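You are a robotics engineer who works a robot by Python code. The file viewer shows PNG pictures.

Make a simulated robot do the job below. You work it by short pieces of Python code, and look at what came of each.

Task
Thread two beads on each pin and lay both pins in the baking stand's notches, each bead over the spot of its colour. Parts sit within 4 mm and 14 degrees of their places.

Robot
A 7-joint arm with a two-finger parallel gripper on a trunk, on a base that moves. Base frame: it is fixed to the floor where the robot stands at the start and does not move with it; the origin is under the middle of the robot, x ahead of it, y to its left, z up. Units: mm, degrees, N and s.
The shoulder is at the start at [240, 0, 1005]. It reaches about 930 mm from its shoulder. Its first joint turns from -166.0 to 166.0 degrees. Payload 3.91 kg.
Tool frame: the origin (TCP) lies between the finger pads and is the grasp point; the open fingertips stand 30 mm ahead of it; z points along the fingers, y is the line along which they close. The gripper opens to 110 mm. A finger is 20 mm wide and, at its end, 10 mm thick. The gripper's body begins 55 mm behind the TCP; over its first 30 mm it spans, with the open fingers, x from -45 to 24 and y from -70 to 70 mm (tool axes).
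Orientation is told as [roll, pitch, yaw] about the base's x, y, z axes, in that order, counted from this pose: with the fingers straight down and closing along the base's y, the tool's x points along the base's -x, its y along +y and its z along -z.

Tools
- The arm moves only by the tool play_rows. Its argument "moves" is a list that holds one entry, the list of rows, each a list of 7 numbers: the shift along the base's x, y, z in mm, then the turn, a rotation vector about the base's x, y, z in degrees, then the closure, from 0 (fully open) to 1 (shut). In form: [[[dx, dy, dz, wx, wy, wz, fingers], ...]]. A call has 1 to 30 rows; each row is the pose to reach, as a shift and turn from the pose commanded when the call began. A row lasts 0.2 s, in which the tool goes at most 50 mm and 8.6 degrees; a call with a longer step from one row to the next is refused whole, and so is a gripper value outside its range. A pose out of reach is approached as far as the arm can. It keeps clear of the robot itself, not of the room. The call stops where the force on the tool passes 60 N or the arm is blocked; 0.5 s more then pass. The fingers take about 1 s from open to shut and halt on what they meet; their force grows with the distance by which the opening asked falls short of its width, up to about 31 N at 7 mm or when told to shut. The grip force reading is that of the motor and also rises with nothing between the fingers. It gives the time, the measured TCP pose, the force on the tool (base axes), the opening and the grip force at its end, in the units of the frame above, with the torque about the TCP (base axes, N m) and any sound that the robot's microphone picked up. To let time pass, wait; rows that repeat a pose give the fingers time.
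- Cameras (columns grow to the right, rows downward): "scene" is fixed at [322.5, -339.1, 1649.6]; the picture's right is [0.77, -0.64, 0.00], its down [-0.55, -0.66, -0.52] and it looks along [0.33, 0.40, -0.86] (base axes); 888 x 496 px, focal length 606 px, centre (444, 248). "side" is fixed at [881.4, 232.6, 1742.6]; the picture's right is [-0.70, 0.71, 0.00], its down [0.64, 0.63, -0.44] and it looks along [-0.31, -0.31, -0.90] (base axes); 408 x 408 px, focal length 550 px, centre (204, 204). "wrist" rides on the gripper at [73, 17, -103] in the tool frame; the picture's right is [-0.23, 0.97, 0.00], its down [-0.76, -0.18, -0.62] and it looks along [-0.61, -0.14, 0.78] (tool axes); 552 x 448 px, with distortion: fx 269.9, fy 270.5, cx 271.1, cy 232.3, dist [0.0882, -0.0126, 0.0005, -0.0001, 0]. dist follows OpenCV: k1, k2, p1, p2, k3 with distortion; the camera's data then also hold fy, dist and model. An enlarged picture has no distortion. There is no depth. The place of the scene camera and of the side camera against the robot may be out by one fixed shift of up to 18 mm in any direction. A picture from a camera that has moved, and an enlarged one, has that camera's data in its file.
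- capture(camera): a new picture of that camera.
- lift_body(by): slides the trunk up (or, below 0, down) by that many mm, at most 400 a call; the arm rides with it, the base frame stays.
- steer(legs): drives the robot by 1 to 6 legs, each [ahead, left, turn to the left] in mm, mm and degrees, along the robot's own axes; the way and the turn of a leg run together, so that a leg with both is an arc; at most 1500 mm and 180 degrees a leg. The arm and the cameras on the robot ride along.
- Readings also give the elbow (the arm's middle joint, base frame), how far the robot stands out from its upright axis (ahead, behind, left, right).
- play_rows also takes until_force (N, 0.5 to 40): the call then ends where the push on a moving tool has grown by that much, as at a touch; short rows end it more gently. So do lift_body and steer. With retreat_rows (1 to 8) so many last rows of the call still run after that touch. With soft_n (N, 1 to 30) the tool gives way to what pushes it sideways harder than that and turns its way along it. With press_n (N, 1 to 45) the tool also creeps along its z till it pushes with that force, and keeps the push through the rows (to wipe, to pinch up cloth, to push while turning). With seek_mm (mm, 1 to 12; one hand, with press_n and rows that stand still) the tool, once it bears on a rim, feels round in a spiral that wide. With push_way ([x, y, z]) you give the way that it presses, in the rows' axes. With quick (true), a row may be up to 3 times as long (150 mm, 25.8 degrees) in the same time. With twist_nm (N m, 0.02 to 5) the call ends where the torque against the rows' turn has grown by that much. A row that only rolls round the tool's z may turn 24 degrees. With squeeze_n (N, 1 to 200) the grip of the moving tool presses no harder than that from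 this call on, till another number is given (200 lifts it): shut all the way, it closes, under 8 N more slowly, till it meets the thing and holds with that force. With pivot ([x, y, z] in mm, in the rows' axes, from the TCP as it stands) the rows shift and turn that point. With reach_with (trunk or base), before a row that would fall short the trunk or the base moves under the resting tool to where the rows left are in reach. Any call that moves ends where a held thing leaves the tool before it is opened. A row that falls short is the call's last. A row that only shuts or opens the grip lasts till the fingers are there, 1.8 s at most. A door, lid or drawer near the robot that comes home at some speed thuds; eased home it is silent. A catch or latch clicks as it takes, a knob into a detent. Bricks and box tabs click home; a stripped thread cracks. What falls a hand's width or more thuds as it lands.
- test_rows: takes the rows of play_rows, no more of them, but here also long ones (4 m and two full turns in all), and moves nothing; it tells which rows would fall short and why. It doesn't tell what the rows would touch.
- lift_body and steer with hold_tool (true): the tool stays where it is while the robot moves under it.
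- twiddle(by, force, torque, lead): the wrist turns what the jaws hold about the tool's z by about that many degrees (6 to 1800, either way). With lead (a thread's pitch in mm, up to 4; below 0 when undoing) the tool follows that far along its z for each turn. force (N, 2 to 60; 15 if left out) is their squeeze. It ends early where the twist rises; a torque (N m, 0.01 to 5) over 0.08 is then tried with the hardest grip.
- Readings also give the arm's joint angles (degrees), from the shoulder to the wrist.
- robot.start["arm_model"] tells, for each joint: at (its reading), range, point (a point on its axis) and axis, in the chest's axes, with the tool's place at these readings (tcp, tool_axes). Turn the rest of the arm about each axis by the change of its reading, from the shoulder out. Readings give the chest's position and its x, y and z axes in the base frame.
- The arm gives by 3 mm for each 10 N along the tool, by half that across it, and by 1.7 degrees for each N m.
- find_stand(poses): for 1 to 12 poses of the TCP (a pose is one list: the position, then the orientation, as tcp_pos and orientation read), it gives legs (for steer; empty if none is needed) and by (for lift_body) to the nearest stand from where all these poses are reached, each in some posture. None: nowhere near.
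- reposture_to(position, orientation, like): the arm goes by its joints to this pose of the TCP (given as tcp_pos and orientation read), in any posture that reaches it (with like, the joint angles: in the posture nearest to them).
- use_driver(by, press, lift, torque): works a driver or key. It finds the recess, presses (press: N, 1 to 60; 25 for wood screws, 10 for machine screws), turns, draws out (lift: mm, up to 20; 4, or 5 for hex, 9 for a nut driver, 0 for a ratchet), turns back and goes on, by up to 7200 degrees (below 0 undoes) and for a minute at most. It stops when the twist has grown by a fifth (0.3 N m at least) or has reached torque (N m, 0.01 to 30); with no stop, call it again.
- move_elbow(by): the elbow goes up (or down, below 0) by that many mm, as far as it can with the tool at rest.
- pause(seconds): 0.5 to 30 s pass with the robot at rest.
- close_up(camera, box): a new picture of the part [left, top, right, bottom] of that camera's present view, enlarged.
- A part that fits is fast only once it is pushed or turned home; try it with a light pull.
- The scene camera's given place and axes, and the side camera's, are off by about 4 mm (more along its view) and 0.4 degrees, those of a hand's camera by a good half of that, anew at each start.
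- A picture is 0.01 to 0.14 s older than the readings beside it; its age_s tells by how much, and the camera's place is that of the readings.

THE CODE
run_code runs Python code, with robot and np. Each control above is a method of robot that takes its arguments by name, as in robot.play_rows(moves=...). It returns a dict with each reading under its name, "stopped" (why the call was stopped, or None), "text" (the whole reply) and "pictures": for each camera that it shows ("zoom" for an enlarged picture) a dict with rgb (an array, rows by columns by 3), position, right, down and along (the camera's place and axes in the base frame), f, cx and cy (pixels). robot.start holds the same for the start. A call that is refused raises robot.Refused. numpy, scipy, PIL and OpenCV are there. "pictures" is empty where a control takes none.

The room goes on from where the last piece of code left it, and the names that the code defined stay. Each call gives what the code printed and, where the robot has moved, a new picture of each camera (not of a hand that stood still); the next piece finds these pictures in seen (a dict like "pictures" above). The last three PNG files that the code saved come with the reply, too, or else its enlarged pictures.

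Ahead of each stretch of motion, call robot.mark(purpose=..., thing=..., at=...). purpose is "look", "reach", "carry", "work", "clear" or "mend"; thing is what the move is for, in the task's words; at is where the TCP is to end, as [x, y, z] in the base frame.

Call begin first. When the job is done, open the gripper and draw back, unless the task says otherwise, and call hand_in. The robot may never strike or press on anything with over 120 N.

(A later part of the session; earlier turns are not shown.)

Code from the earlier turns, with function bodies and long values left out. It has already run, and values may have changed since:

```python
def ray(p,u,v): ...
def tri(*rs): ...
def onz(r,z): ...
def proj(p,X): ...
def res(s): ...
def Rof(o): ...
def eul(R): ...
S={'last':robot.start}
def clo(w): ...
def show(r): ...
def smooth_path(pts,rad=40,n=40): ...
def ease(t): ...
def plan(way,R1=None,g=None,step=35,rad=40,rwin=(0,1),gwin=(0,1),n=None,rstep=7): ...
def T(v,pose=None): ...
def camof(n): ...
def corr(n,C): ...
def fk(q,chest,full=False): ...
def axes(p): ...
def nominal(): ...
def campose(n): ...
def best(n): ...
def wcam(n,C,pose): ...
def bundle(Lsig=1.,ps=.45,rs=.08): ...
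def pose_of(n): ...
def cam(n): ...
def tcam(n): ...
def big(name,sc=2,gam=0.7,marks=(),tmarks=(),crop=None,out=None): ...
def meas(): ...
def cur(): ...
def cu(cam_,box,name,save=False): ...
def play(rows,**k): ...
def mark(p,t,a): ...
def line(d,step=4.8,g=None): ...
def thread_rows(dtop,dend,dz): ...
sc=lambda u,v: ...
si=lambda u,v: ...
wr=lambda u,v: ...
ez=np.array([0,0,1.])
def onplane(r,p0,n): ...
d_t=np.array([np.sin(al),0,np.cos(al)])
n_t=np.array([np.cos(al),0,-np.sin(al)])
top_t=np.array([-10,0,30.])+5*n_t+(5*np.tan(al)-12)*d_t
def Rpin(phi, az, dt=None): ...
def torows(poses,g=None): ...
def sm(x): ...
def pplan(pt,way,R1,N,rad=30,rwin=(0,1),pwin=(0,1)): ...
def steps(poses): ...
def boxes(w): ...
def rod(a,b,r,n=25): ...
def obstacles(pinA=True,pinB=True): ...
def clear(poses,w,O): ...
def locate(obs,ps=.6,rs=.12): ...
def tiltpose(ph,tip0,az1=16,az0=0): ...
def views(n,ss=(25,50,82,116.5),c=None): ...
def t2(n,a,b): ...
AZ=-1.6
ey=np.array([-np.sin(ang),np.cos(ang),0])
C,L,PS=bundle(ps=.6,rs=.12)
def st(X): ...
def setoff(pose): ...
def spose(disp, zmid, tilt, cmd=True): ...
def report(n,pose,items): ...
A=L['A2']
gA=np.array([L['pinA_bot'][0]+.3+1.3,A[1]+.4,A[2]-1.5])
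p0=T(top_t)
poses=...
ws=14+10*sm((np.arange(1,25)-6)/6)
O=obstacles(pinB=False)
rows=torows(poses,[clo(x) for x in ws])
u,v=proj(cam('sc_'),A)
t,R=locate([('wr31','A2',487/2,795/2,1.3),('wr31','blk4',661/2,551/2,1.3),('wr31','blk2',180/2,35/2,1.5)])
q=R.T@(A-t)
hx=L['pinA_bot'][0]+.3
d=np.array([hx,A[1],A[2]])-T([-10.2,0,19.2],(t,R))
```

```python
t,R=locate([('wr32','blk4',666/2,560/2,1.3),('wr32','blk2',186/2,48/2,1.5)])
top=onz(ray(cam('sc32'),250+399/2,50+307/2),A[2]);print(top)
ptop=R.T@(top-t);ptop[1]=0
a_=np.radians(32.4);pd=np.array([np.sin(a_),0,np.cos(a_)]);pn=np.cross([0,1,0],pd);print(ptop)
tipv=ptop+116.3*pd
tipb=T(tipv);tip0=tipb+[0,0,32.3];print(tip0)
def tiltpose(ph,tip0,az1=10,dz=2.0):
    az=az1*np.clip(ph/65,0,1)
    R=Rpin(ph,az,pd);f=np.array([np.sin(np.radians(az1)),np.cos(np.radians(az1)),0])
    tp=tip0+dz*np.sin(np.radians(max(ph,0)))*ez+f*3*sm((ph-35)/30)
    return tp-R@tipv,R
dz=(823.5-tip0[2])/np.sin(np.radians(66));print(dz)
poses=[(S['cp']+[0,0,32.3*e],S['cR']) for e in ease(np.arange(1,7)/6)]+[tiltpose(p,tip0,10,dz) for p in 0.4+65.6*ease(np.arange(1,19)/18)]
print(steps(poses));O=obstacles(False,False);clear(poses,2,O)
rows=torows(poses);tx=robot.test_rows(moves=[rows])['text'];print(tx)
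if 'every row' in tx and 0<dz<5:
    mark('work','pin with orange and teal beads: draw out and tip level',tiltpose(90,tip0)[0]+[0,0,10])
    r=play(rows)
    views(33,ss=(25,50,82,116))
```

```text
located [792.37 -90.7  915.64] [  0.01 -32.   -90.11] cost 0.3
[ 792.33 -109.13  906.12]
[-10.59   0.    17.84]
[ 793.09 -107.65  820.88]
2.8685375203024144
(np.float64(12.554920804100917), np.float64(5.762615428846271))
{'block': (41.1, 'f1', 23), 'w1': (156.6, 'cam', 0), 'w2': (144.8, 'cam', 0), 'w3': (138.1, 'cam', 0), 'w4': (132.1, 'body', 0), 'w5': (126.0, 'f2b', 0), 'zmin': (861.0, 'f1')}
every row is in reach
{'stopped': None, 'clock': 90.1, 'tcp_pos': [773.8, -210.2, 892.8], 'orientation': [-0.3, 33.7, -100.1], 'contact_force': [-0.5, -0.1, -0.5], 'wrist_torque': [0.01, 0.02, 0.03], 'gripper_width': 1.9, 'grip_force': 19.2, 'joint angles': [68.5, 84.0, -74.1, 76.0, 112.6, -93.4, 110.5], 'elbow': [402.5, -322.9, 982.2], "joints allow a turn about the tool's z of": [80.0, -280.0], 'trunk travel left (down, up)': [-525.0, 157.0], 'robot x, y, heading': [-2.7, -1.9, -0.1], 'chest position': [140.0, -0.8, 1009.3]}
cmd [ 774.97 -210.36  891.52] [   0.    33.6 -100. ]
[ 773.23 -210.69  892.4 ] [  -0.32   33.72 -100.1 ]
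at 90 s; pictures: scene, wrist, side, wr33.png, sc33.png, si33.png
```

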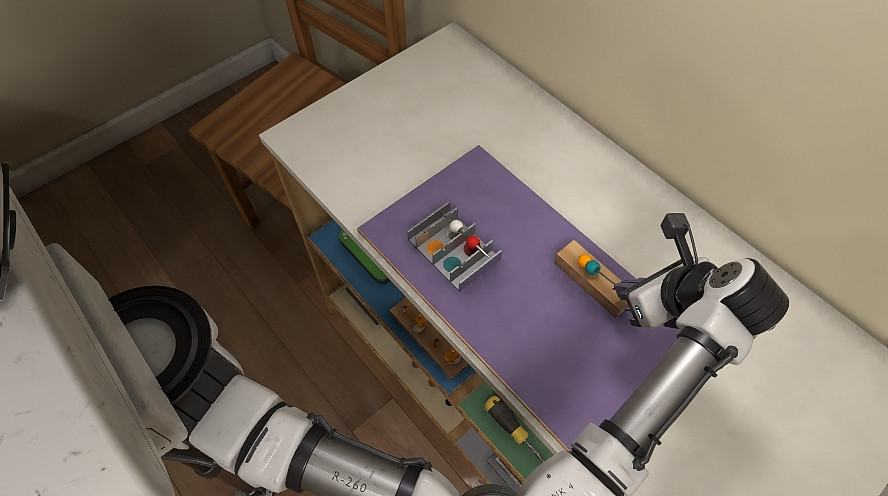

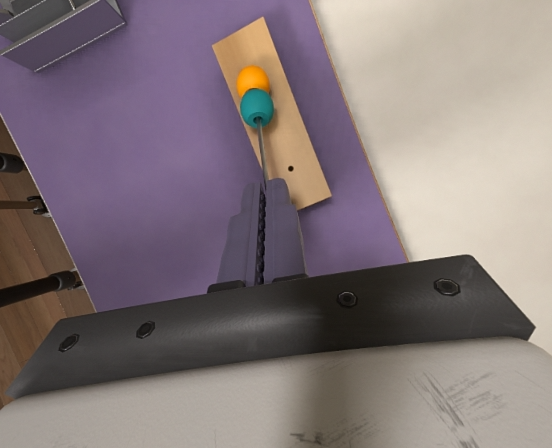

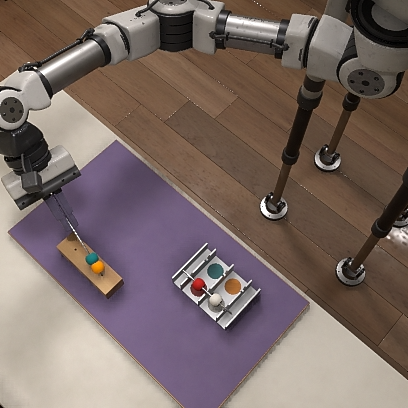

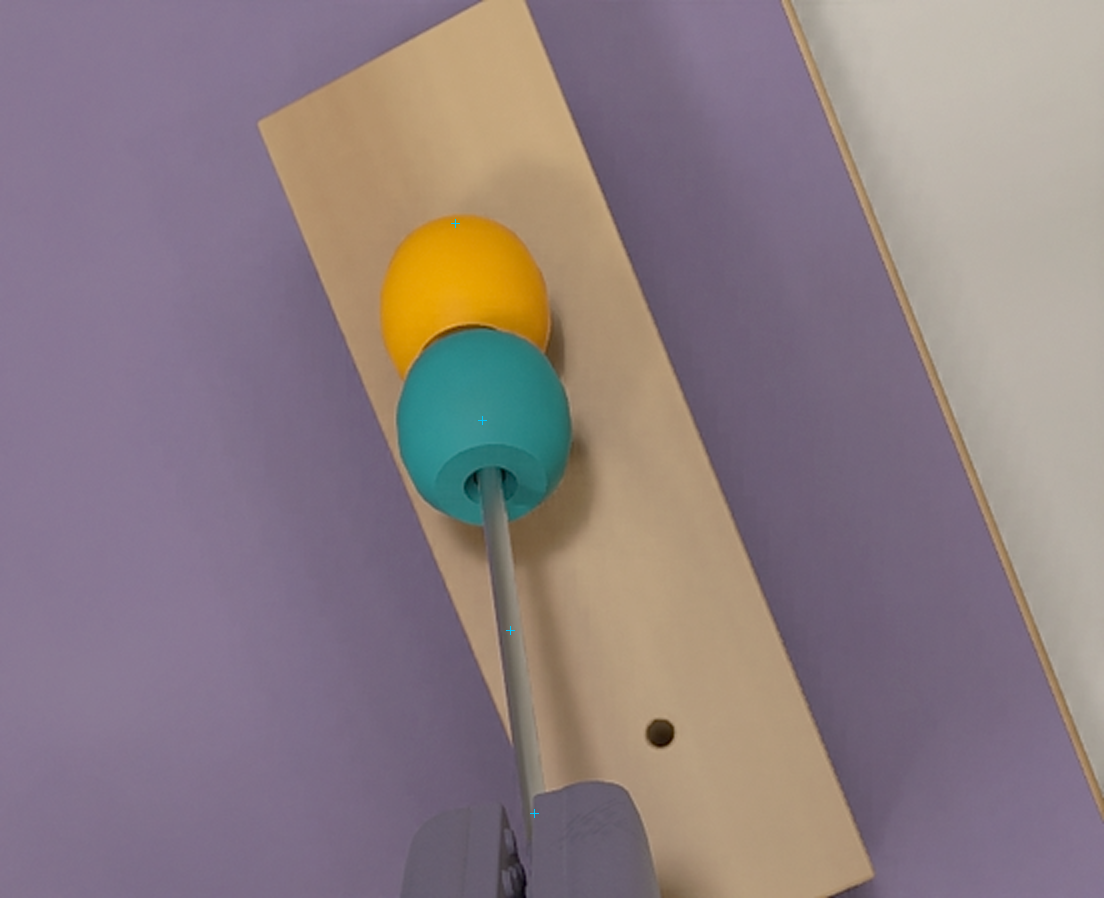

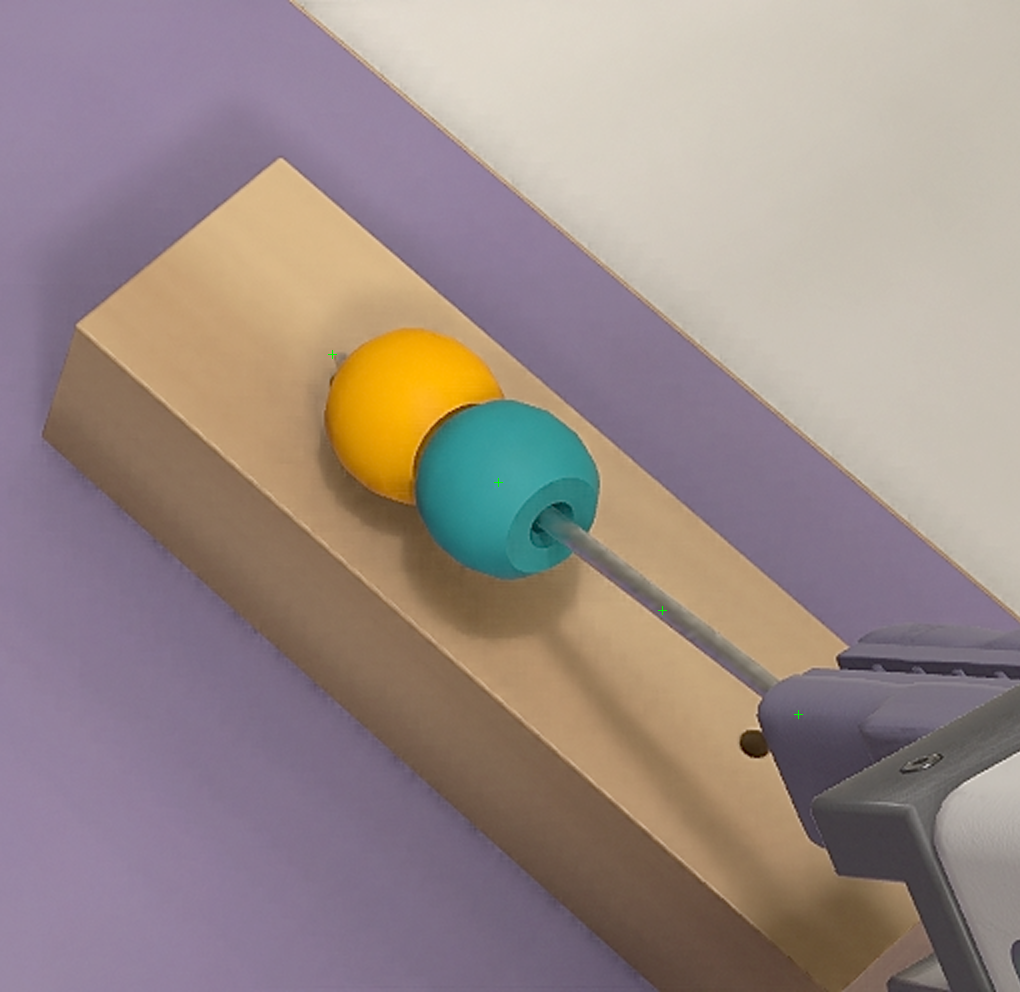

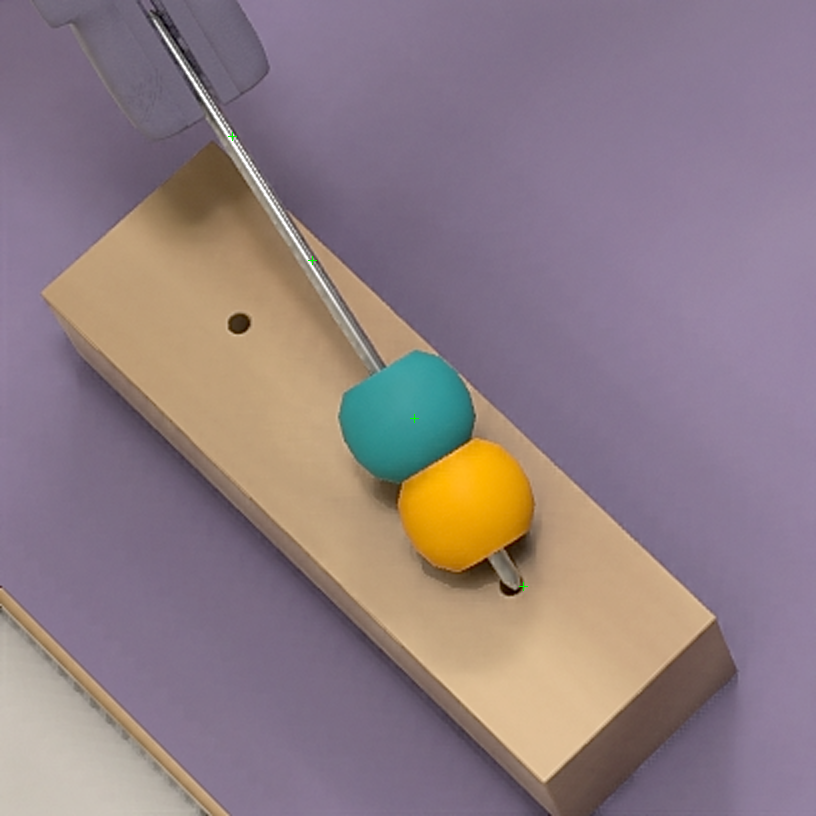

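```python
pose=locate([('wr33','blk2',258/2,123/2,1.5),('wr33','blk4',874/2,876/2,1.5)])
t,R=pose
for k,a,b in(('tip',(334,354),(519,588)),('orange',(415,416),(467,505)),('teal',(507,489),(407,417))):
    X,e=t2(33,a,b);q=R.T@(X-t)-ptop;print(k,X,e,'s %.1f n %.1f y %.1f'%(q@pd,q@pn,q[1]))
```

```text
located [ 773.75 -211.16  892.29] [  -0.28   33.69 -100.09] cost 1.0
tip [ 791.87 -105.29  824.44] [0.21, 0.21] s 116.3 n 0.0 y -0.2
orange [ 789.17 -120.33  831.34] [0.07, 0.07] s 99.5 n 0.1 y -0.2
teal [ 786.68 -137.03  837.85] [0.11, 0.11] s 81.5 n -0.8 y 0.2
at 90 s; pictures: none, as the robot has not moved
```

```python
ROW='near'
piv=ptop+99.5*pd;c0=T(piv)
poses=[]
for p in 66+26*ease(np.arange(1,10)/9):
    R=Rpin(p,10,pd);poses.append((c0+ez*(0.5*sm((p-66)/12)+6*np.clip((p-80)/12,0,1))-R@piv,R))
O=obstacles(False,False);O['laid']=rod(L['n3far']-59*ey+[0,0,1.5],L['n3far']+58*ey+[0,0,1.5],1.5)+[(L['n3far']+s*ey+[0,0,1],11.2) for s in(-21,20)]
sg=90.3;gt=ptop+sg*pd
n3=L['n3near'];hov=np.array([n3[0]+1.2,n3[1]+1.0,841])
keep=cur();S['cp'],S['cR']=poses[-1]
poses+=pplan(gt,[[776,-122,852],[655,-15,850],hov],Rpin(90.3,AZ,pd),17,rad=[15,45],rwin=(0,.9))
S['cp'],S['cR']=keep
print(steps(poses));clear(poses,2,O)
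bc=min(np.linalg.norm(T(ptop+s*pd,p)-x)-rr-11.2 for p in poses for s in(81,99,110) for k in O if k!='block' for x,rr in O[k]);print('beads clear',bc)
rows=torows(poses);tx=robot.test_rows(moves=[rows])['text'];print(tx)
if 'every row' in tx and bc>3:
    r=play(torows(poses[:9]))
    mark('carry','pin with orange and teal beads',poses[-1][0]+[0,32,-15])
    r=play(torows(poses[9:]))
    views(34,ss=(25,50,sg,116),c=L['n3near']+[0,-8,15])
```

```text
(np.float64(19.59225758378899), np.float64(4.514852619340187))
{'block': (7.8, 'f1', 8), 'w1': (133.4, 'f2', 25), 'w2': (112.1, 'f1', 25), 'w3': (72.0, 'f1', 25), 'w4': (35.3, 'f2', 25), 'w5': (22.0, 'f1', 25), 'laid': (40.4, 'f1', 25), 'zmin': (827.7, 'f1')}
beads clear 6.7565874689937075
every row is in reach
{'stopped': None, 'clock': 92.2, 'tcp_pos': [771.2, -228.7, 852.5], 'orientation': [-0.2, 59.5, -100.4], 'contact_force': [0.7, 0.1, 0.3], 'wrist_torque': [0.0, 0.03, 0.02], 'gripper_width': 1.9, 'grip_force': 19.0, 'joint angles': [69.2, 71.1, -68.7, 65.4, 123.5, -94.8, 99.2], 'elbow': [395.9, -312.2, 908.5], "joints allow a turn about the tool's z of": [90.0, -270.0], 'trunk travel left (down, up)': [-525.0, 157.0], 'robot x, y, heading': [-2.7, -1.9, -0.1], 'chest position': [140.4, -0.7, 1011.0]}
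cmd [ 771.93 -227.61  851.52] [   0.    59.6 -100. ]
{'stopped': None, 'clock': 96.0, 'tcp_pos': [644.3, -56.4, 859.5], 'orientation': [-0.2, 58.2, -88.6], 'contact_force': [-0.6, -0.6, -0.7], 'wrist_torque': [0.01, -0.01, 0.0], 'gripper_width': 1.9, 'grip_force': 19.6, 'joint angles': [82.7, 64.0, -77.1, 109.9, 122.2, -85.3, 116.9], 'elbow': [315.3, -319.7, 859.8], "joints allow a turn about the tool's z of": [90.0, -300.0], 'trunk travel left (down, up)': [-525.0, 157.0], 'robot x, y, heading': [-2.7, -1.9, -0.1], 'chest position': [140.9, 0.5, 1008.9]}
cmd [644.72 -56.22 858.98] [  0.   57.9 -88.4]
[643.6  -56.64 859.83] [ -0.08  58.17 -88.62]
at 96 s; pictures: scene, wrist, side, wr34.png, sc34.png, si34.png
```

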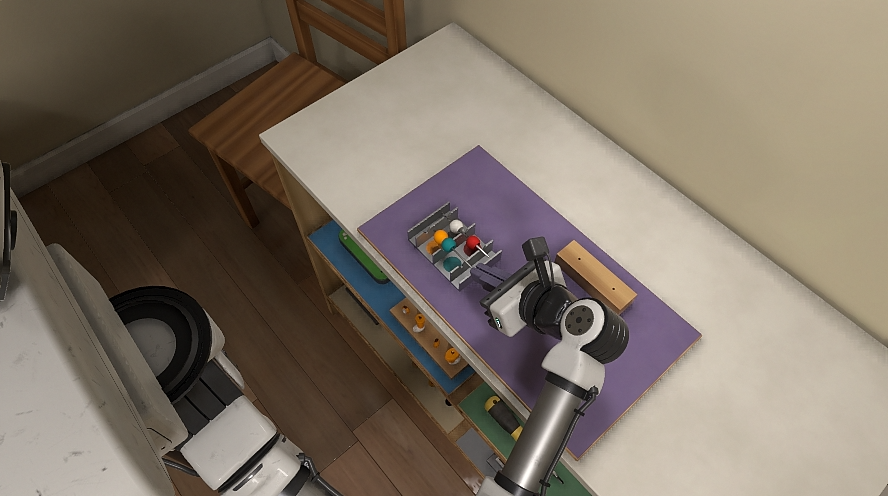

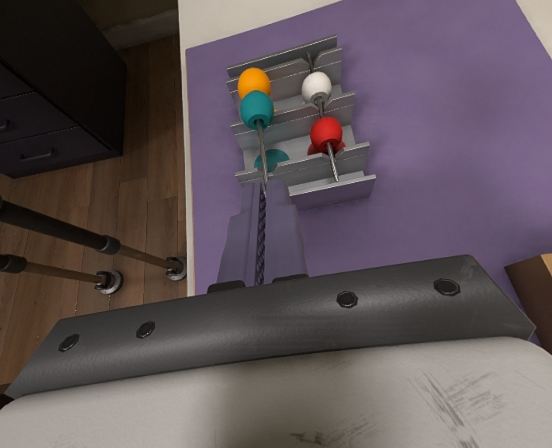

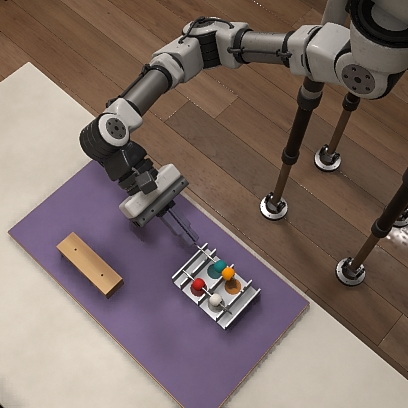

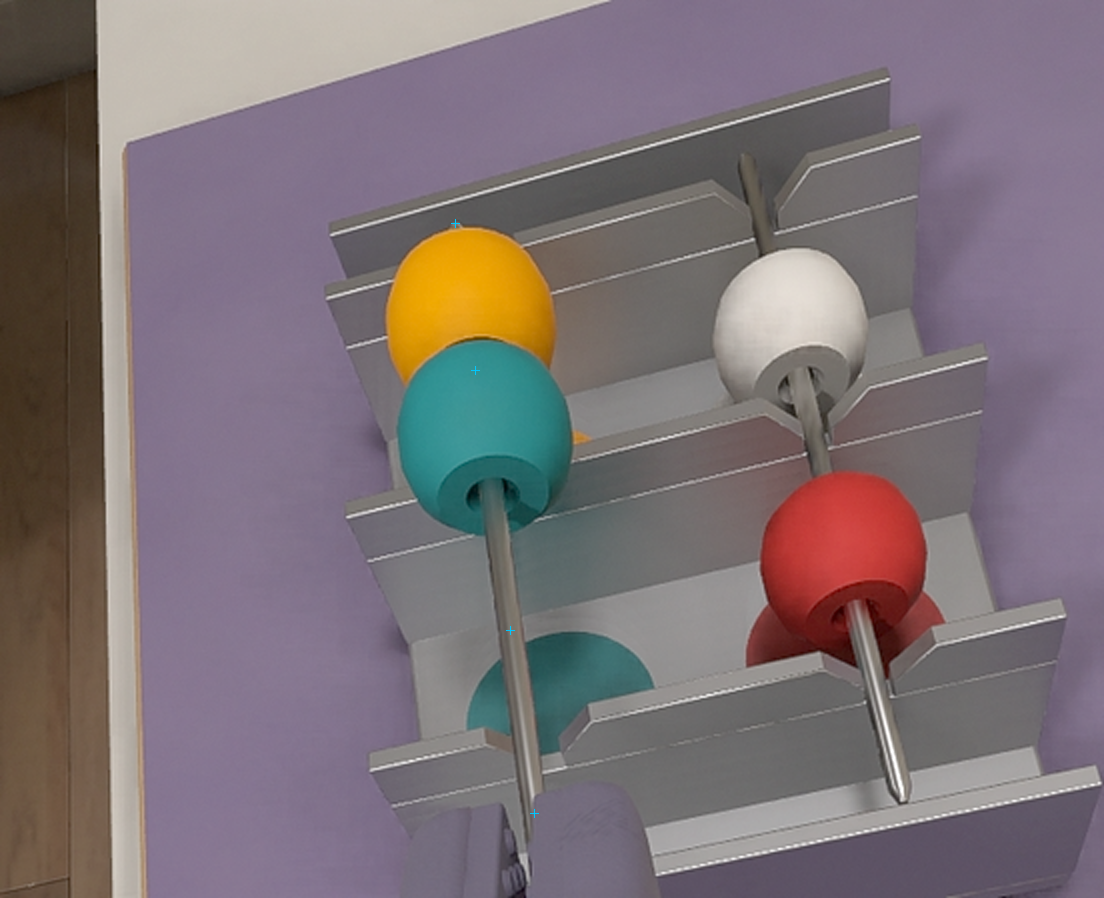

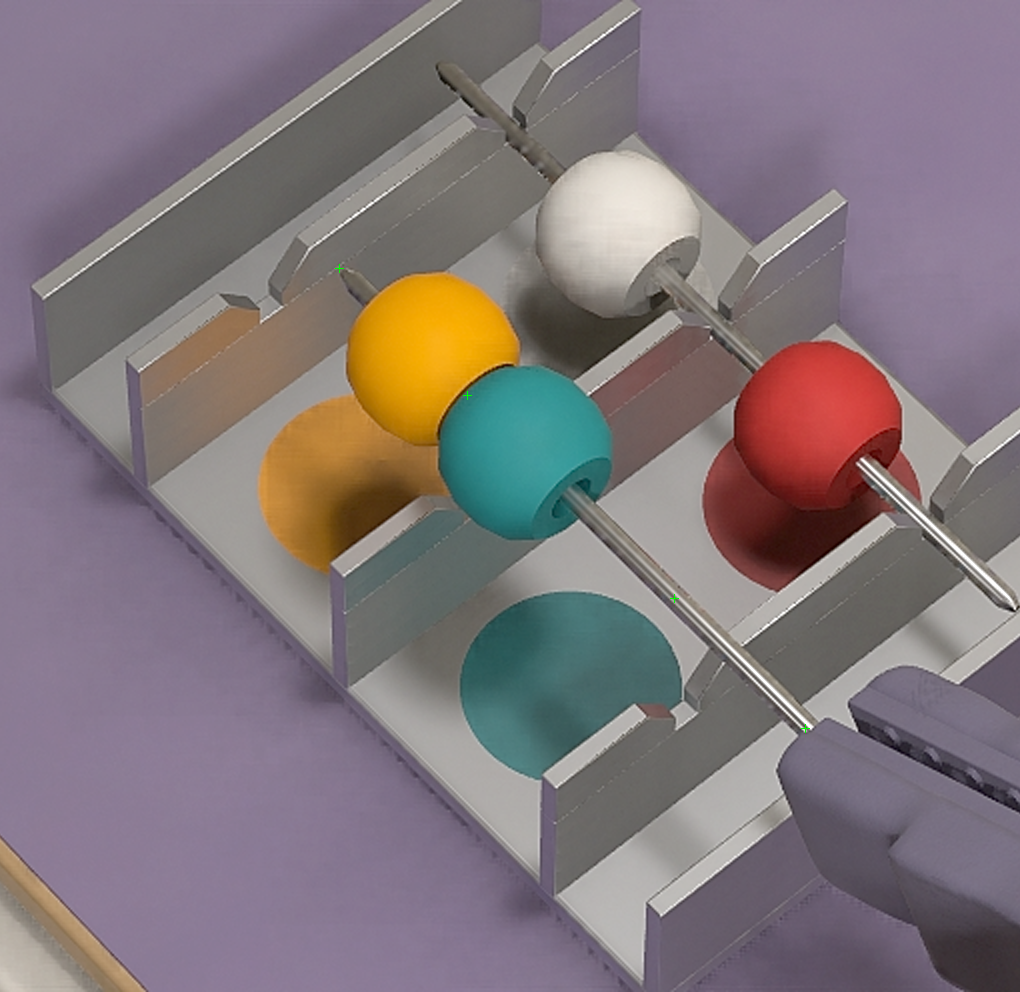

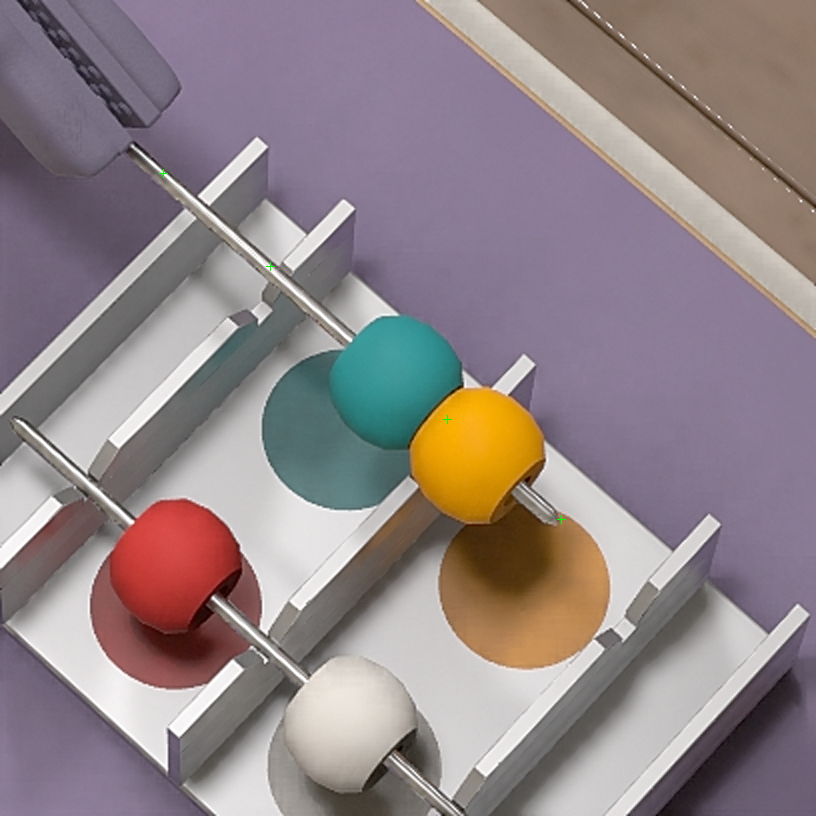

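```python
pose=locate([('wr34',k,u/2,v/2,1.5) for k,u,v in(('w1a',330,230),('w1b',888,73),('w2a',325,293),('w2b',919,130),('w3a',346,511),('w3b',986,352),('w4a',370,763),('w4b',1063,609),('w5b',1098,775))])
report(34,pose,(('tip',(343,269),(557,521)),('orange',(433,358),(478,455)),('teal',(525,452),(396,383))))
```

```text
located [644.14 -56.79 859.26] [ -0.19  58.1  -88.83] cost 3.0
tip [ 0.92 26.03 27.57] [0.16, 0.16] s 115.9 n 0.4 y -0.3
orange [ 1.1   8.43 26.5 ] [0.0, 0.0] s 98.3 n -0.5 y -0.0
teal [  0.86 -10.17  26.1 ] [0.08, 0.08] s 79.7 n -0.8 y -0.2
0 [  0.64 -89.82  26.17]
58 [  0.92 -31.83  26.67]
116 [ 1.19 26.17 27.17]
K [  0.68 -79.19  20.24] [  0.76 -68.62  37.22]
at 96 s; pictures: none, as the robot has not moved
```

```python
setoff(pose);print(S['op'])
d0=58-89.0
keys=[(d0,26.9-10.3*e,-0.5+5.0*e) for e in ease(np.arange(1,6)/5)]+[(d0+1.5,16.2,4.5),(d0+4,15.2,4.5),(d0+7,14.6,4.5)]
keys+=[(d0+7+(11.3-d0-7)*e,14.6-0.6*min(1,e*1.3),4.5+1.5*min(1,e*1.3)) for e in [.11,.24,.37,.5,.63,.76,.88,.96,1]]
poses=[spose(*k) for k in keys];print(steps(poses));clear([spose(*k,False) for k in keys],2,O)
mark('work','orange and teal beads: part them on the middle wall',poses[-1][0])
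r=play(torows(poses),until_force=3)
views(35,ss=(25,50,116),c=L['n3near']+[0,8,10])
```

```text
[ 0.3   0.5  -0.51]
(np.float64(4.7105462791557295), np.float64(1.5450849718747308))
{'block': (64.8, 'body', 0), 'w1': (88.4, 'f1', 16), 'w2': (67.2, 'f2', 16), 'w3': (28.8, 'f1', 16), 'w4': (2.5, 'f1', 14), 'w5': (10.3, 'f1', 9), 'laid': (27.1, 'f1', 16), 'zmin': (826.5, 'f1')}
{'stopped': None, 'clock': 99.8, 'tcp_pos': [641.8, -10.5, 852.8], 'orientation': [0.0, 51.6, -88.2], 'contact_force': [-0.3, 0.1, 0.7], 'wrist_torque': [0.0, -0.02, 0.02], 'gripper_width': 1.9, 'grip_force': 18.8, 'joint angles': [79.3, 66.0, -78.9, 115.7, 116.0, -81.2, 123.5], 'elbow': [335.8, -320.4, 868.4], "joints allow a turn about the tool's z of": [80.0, -300.0], 'trunk travel left (down, up)': [-525.0, 157.0], 'robot x, y, heading': [-2.7, -1.9, -0.1], 'chest position': [140.9, 0.5, 1009.0]}
cmd [642.8  -10.64 852.64] [  0.16  51.4  -88.01]
[641.42 -11.09 852.57] [  0.06  51.66 -88.15]
at 100 s; pictures: scene, wrist, side, wr35.png, sc35.png, si35.png
```

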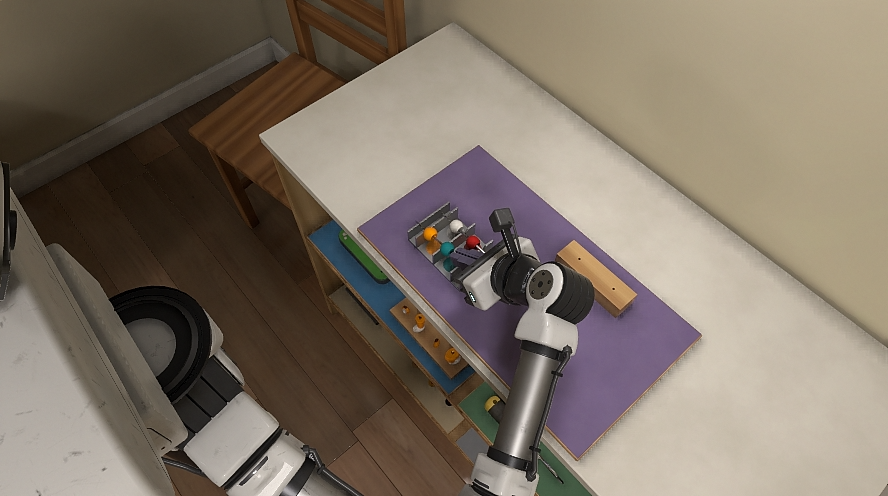

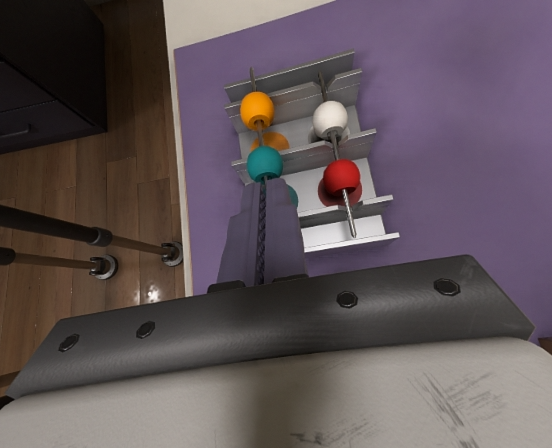

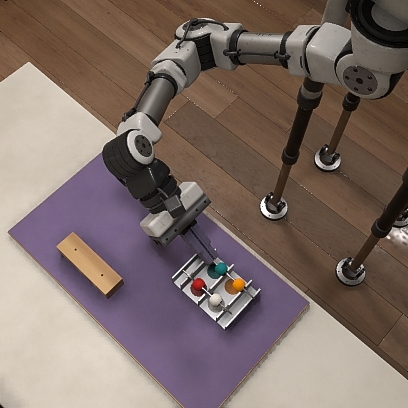

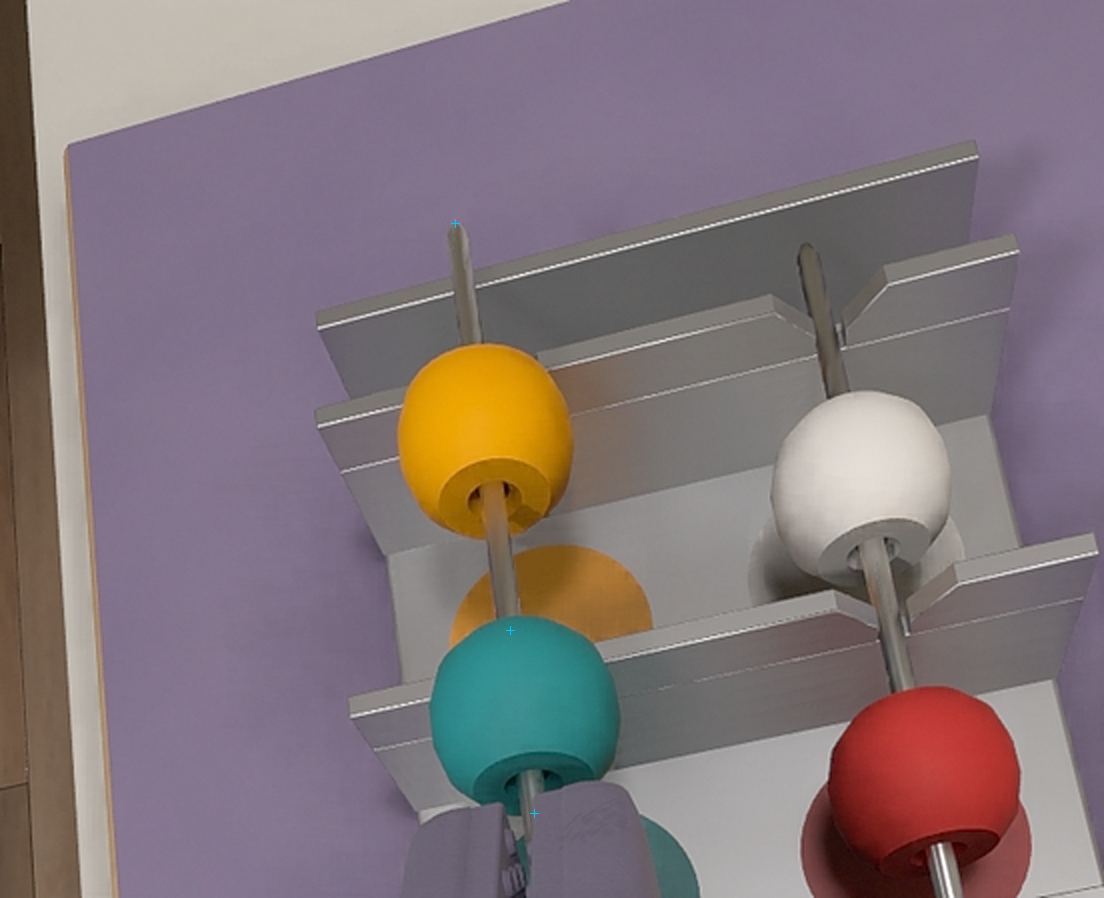

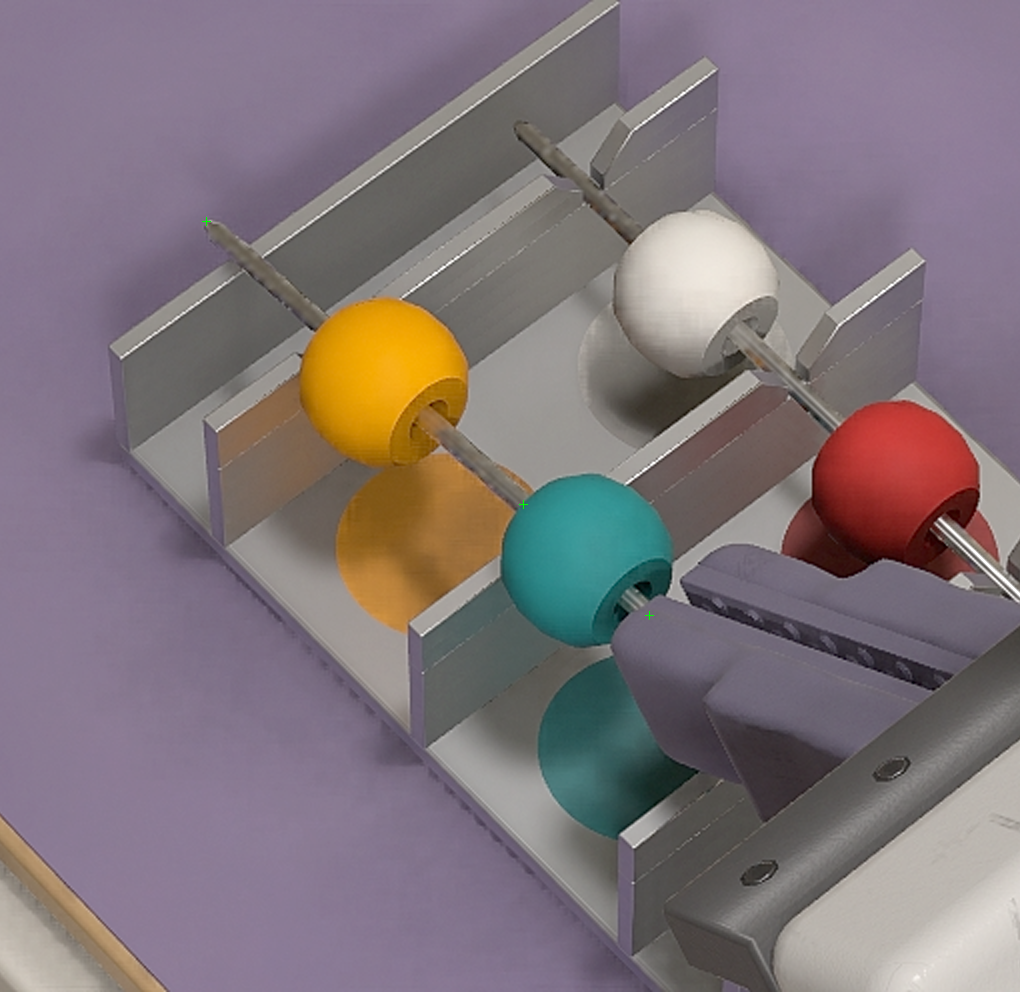

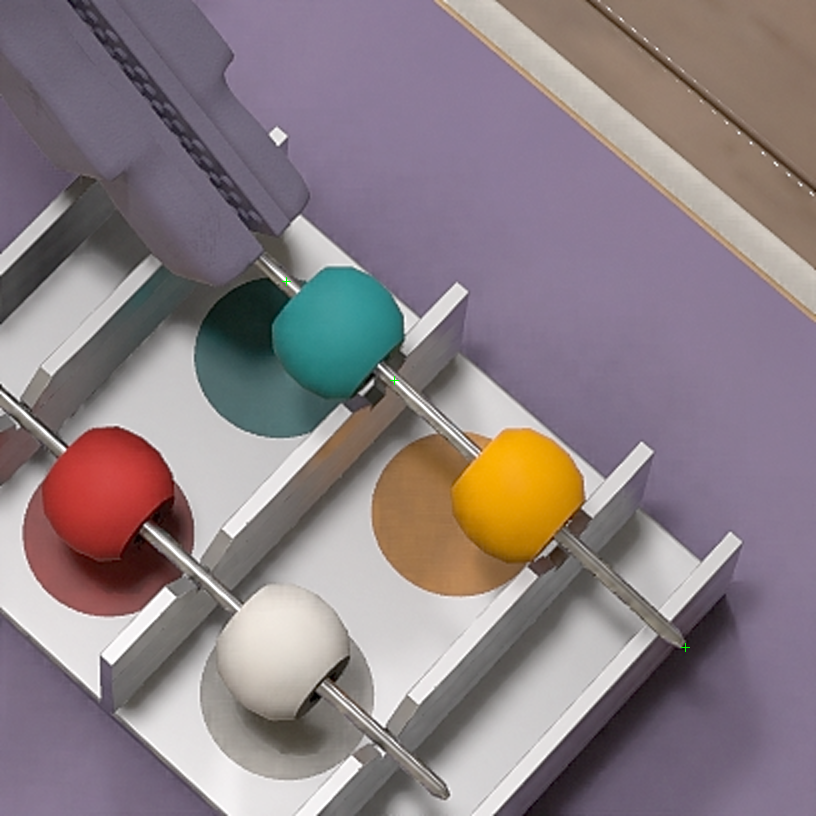

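```python
pose=locate([('wr35',k,u/2,v/2,1.5) for k,u,v in(('w1a',317,321),('w1b',977,148),('w2a',315,418),('w2b',1017,242),('w3a',350,707),('w3b',1096,543))])
report(35,pose,(('tip',(209,223),(683,644)),('orange',(384,382),(519,495)),('teal',(587,561),(338,332))))
setoff(pose);print(S['op'])
keys=[(8,14,5.9),(4,14,5.7),(0.3,13.3,5.5),(-1.3,11.5,5.3),(-1.5,9.3,5.2),(-1.5,7.3,5.2)]
poses=[spose(*k) for k in keys];print(steps(poses));clear([spose(*k,False) for k in keys],2,O)
mark('carry','pin with orange and teal beads',spose(-1.2,5.9,5.2)[0])
r=play(torows(poses),until_force=2.5)
views(36,ss=(25,50,116),c=L['n3near']+[0,0,5])
```

```text
located [641.6  -11.31 852.46] [  0.03  51.65 -88.23] cost 0.7
tip [-1.23 68.57  6.77] [0.02, 0.02] s 115.6 n 0.3 y -0.3
orange [-1.15 31.85  9.84] [0.03, 0.03] s 78.7 n -0.4 y -0.3
teal [-0.75 -9.01 14.04] [0.08, 0.08] s 37.7 n -0.5 y 0.0
0 [ -0.66 -46.42  18.42]
58 [-0.81 11.27 12.4 ]
116 [-0.96 68.96  6.39]
K [ -0.68 -36.52  11.33] [ -0.72 -24.11  27.02]
[ 1.11  0.56 -0.1 ]
(np.float64(4.093890806010769), np.float64(0.20000000000000304))
{'block': (62.2, 'body', 5), 'w1': (91.7, 'f2', 0), 'w2': (70.4, 'f1', 0), 'w3': (31.7, 'f2', 0), 'w4': (2.2, 'f2', 5), 'w5': (8.8, 'f1', 5), 'laid': (28.5, 'f1', 0), 'zmin': (820.4, 'f1')}
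{'stopped': None, 'clock': 101.3, 'tcp_pos': [643.9, -23.4, 848.6], 'orientation': [0.0, 51.7, -88.2], 'contact_force': [0.4, 0.4, 0.2], 'wrist_torque': [0.0, 0.01, 0.0], 'gripper_width': 1.9, 'grip_force': 19.3, 'joint angles': [80.1, 65.5, -78.9, 114.3, 116.1, -82.6, 121.7], 'elbow': [329.9, -318.9, 868.1], "joints allow a turn about the tool's z of": [80.0, -300.0], 'trunk travel left (down, up)': [-525.0, 157.0], 'robot x, y, heading': [-2.7, -1.9, -0.1], 'chest position': [140.9, 0.5, 1008.9]}
cmd [643.81 -23.72 846.82] [  0.13  52.16 -88.18]
[642.42 -24.06 847.9 ] [  0.08  51.69 -88.16]
at 101 s; pictures: scene, wrist, side, wr36.png, sc36.png, si36.png
```

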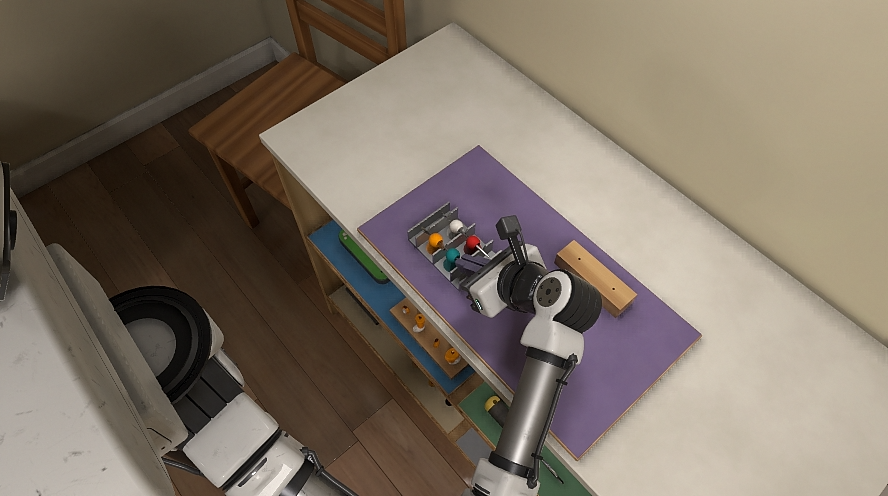

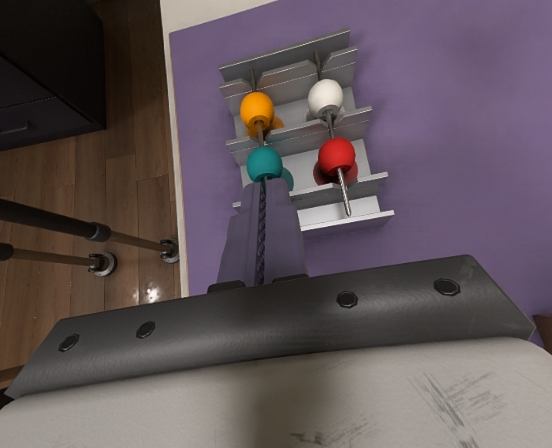

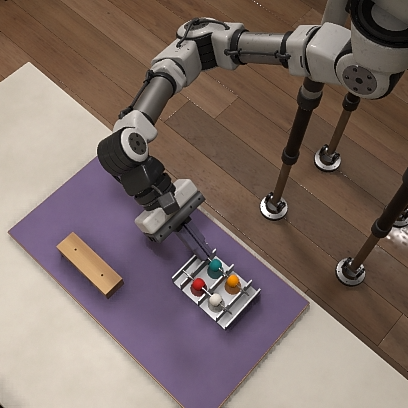

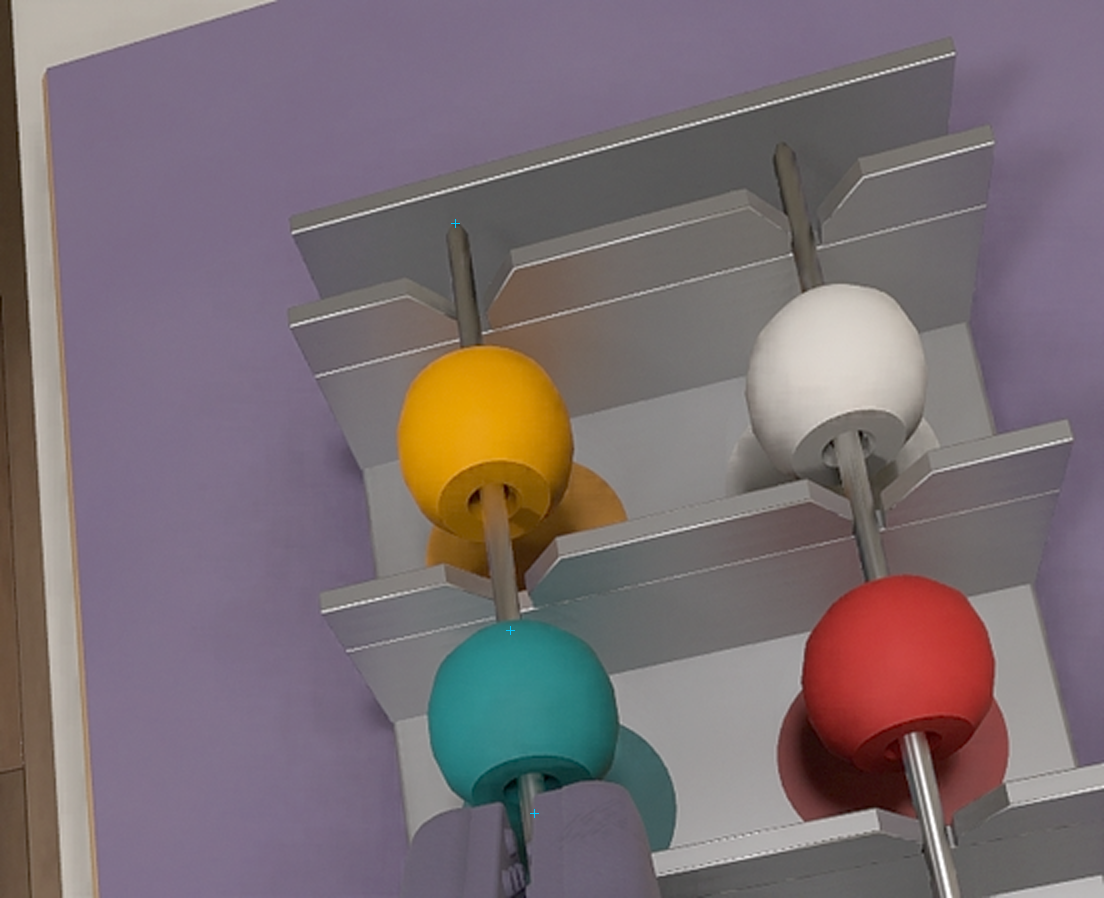

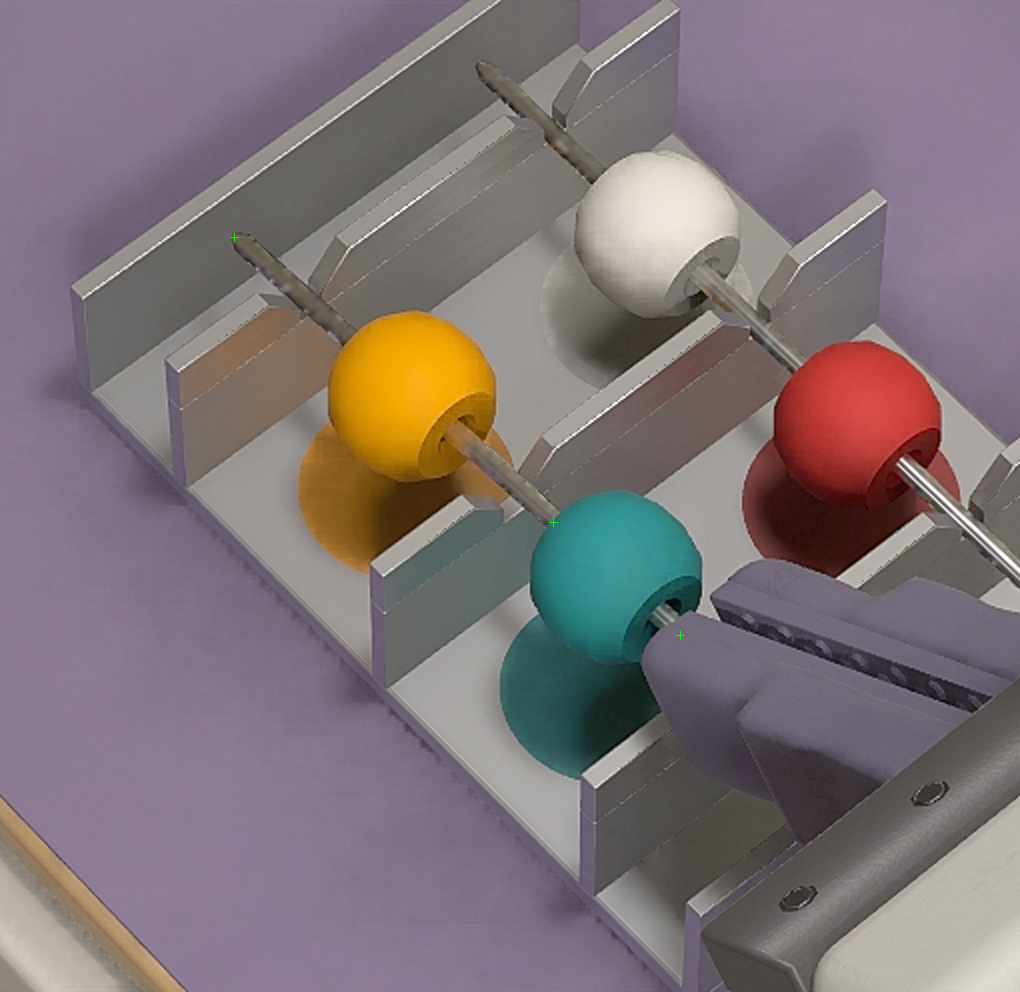

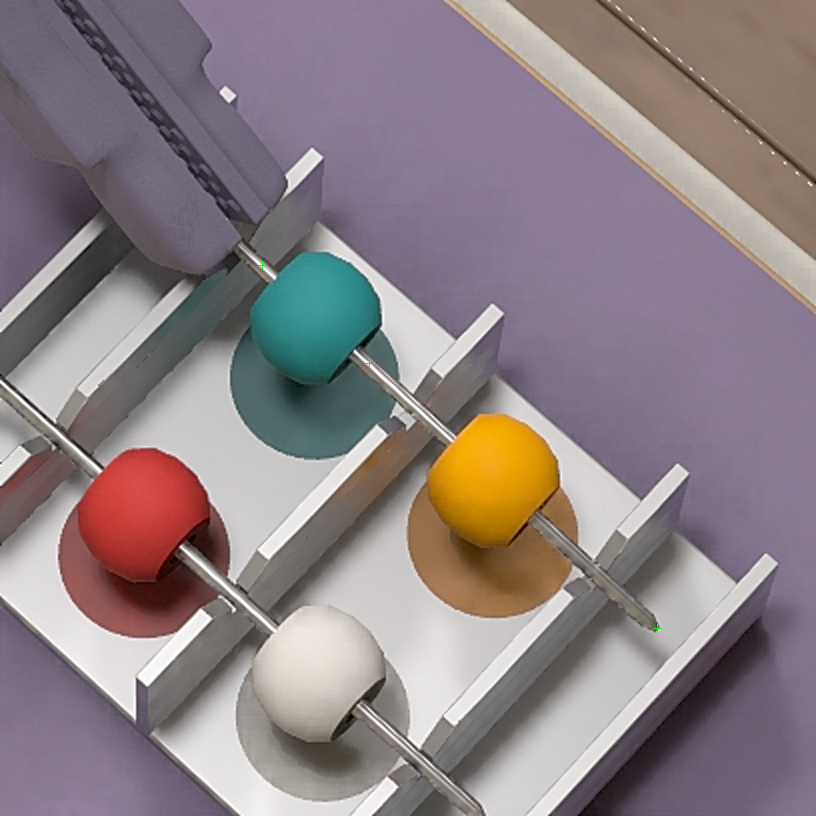

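```python
pose=locate([('wr36',k,u/2,v/2,1.5) for k,u,v in(('w1a',290,226),('w1b',954,45),('w2a',288,319),('w2b',993,134),('w3a',321,603),('w3b',1071,430))])
report(36,pose,(('tip',(237,234),(657,629)),('orange',(412,396),(494,480)),('teal',(616,577),(316,317))))
clear([pose],2,O);clear([spose(-1.0,6.2,5.3,False)],2,O)
```

```text
located [642.75 -23.5  848.04] [  0.05  51.71 -88.24] cost 1.5
tip [-0.12 56.23  2.28] [0.11, 0.11] s 115.4 n 0.1 y -0.0
orange [-0.24 19.33  5.33] [0.02, 0.02] s 78.4 n -0.6 y -0.2
teal [ -0.06 -21.58   9.76] [0.06, 0.06] s 37.3 n -0.4 y -0.1
0 [  0.16 -58.62  14.01]
58 [ 0.04 -0.92  8.05]
116 [-0.08 56.77  2.09]
K [  0.14 -48.71   6.93] [  0.11 -36.32  22.63]
{'block': (62.9, 'body', 0), 'w1': (99.2, 'f1', 0), 'w2': (78.1, 'f1', 0), 'w3': (37.2, 'f1', 0), 'w4': (2.4, 'f1', 0), 'w5': (10.2, 'f1', 0), 'laid': (30.6, 'f1', 0), 'zmin': (821.6, 'f1')}
{'block': (61.9, 'body', 0), 'w1': (99.0, 'f2', 0), 'w2': (78.0, 'f2', 0), 'w3': (36.8, 'f1', 0), 'w4': (1.1, 'f1', 0), 'w5': (8.3, 'f1', 0), 'laid': (30.0, 'f1', 0), 'zmin': (819.3, 'f1')}
at 101 s; pictures: none, as the robot has not moved
```

```python
r=play([[0,.2,-.9,0,0,0,1.],[0,.3,-1.7,0,0,0,1.]],until_force=2.5)
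mark('clear','pin with orange and teal beads',S['cp'])
r=play([[0,0,0,0,0,0,clo(14)]])
views(37,ss=(),c=(L['n3near']+L['n3far'])/2+[0,0,2])
```

```text
{'stopped': None, 'clock': 102.0, 'tcp_pos': [643.8, -23.6, 844.4], 'orientation': [0.1, 51.7, -88.2], 'contact_force': [-0.4, -0.4, 1.7], 'wrist_torque': [0.09, -0.02, -0.02], 'gripper_width': 1.9, 'grip_force': 19.4, 'joint angles': [80.2, 65.4, -79.1, 114.3, 116.0, -82.5, 121.5], 'elbow': [329.3, -318.6, 862.9], "joints allow a turn about the tool's z of": [80.0, -300.0], 'trunk travel left (down, up)': [-525.0, 157.0], 'robot x, y, heading': [-2.7, -1.9, -0.1], 'chest position': [140.9, 0.5, 1009.0]}
cmd [643.81 -23.42 845.12] [  0.13  52.16 -88.18]
{'stopped': None, 'clock': 102.8, 'tcp_pos': [643.8, -23.6, 844.2], 'orientation': [0.1, 51.9, -88.1], 'contact_force': [-0.4, -0.6, -0.3], 'mean force': [0.09, 0.11, 0.43], 'wrist_torque': [-0.03, 0.0, 0.01], 'gripper_width': 13.8, 'grip_force': 0.1, 'joint angles': [80.3, 65.3, -79.1, 114.3, 116.0, -82.5, 121.5], 'elbow': [329.1, -318.0, 864.8], "joints allow a turn about the tool's z of": [80.0, -300.0], 'trunk travel left (down, up)': [-525.0, 157.0], 'robot x, y, heading': [-2.7, -1.9, -0.1], 'chest position': [140.9, 0.5, 1009.0]}
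cmd [643.81 -23.42 845.12] [  0.13  52.16 -88.18]
[643.1  -23.9  845.52] [  0.16  51.92 -88.09]
at 103 s; pictures: scene, wrist, side, wr37.png, sc37.png, si37.png
```

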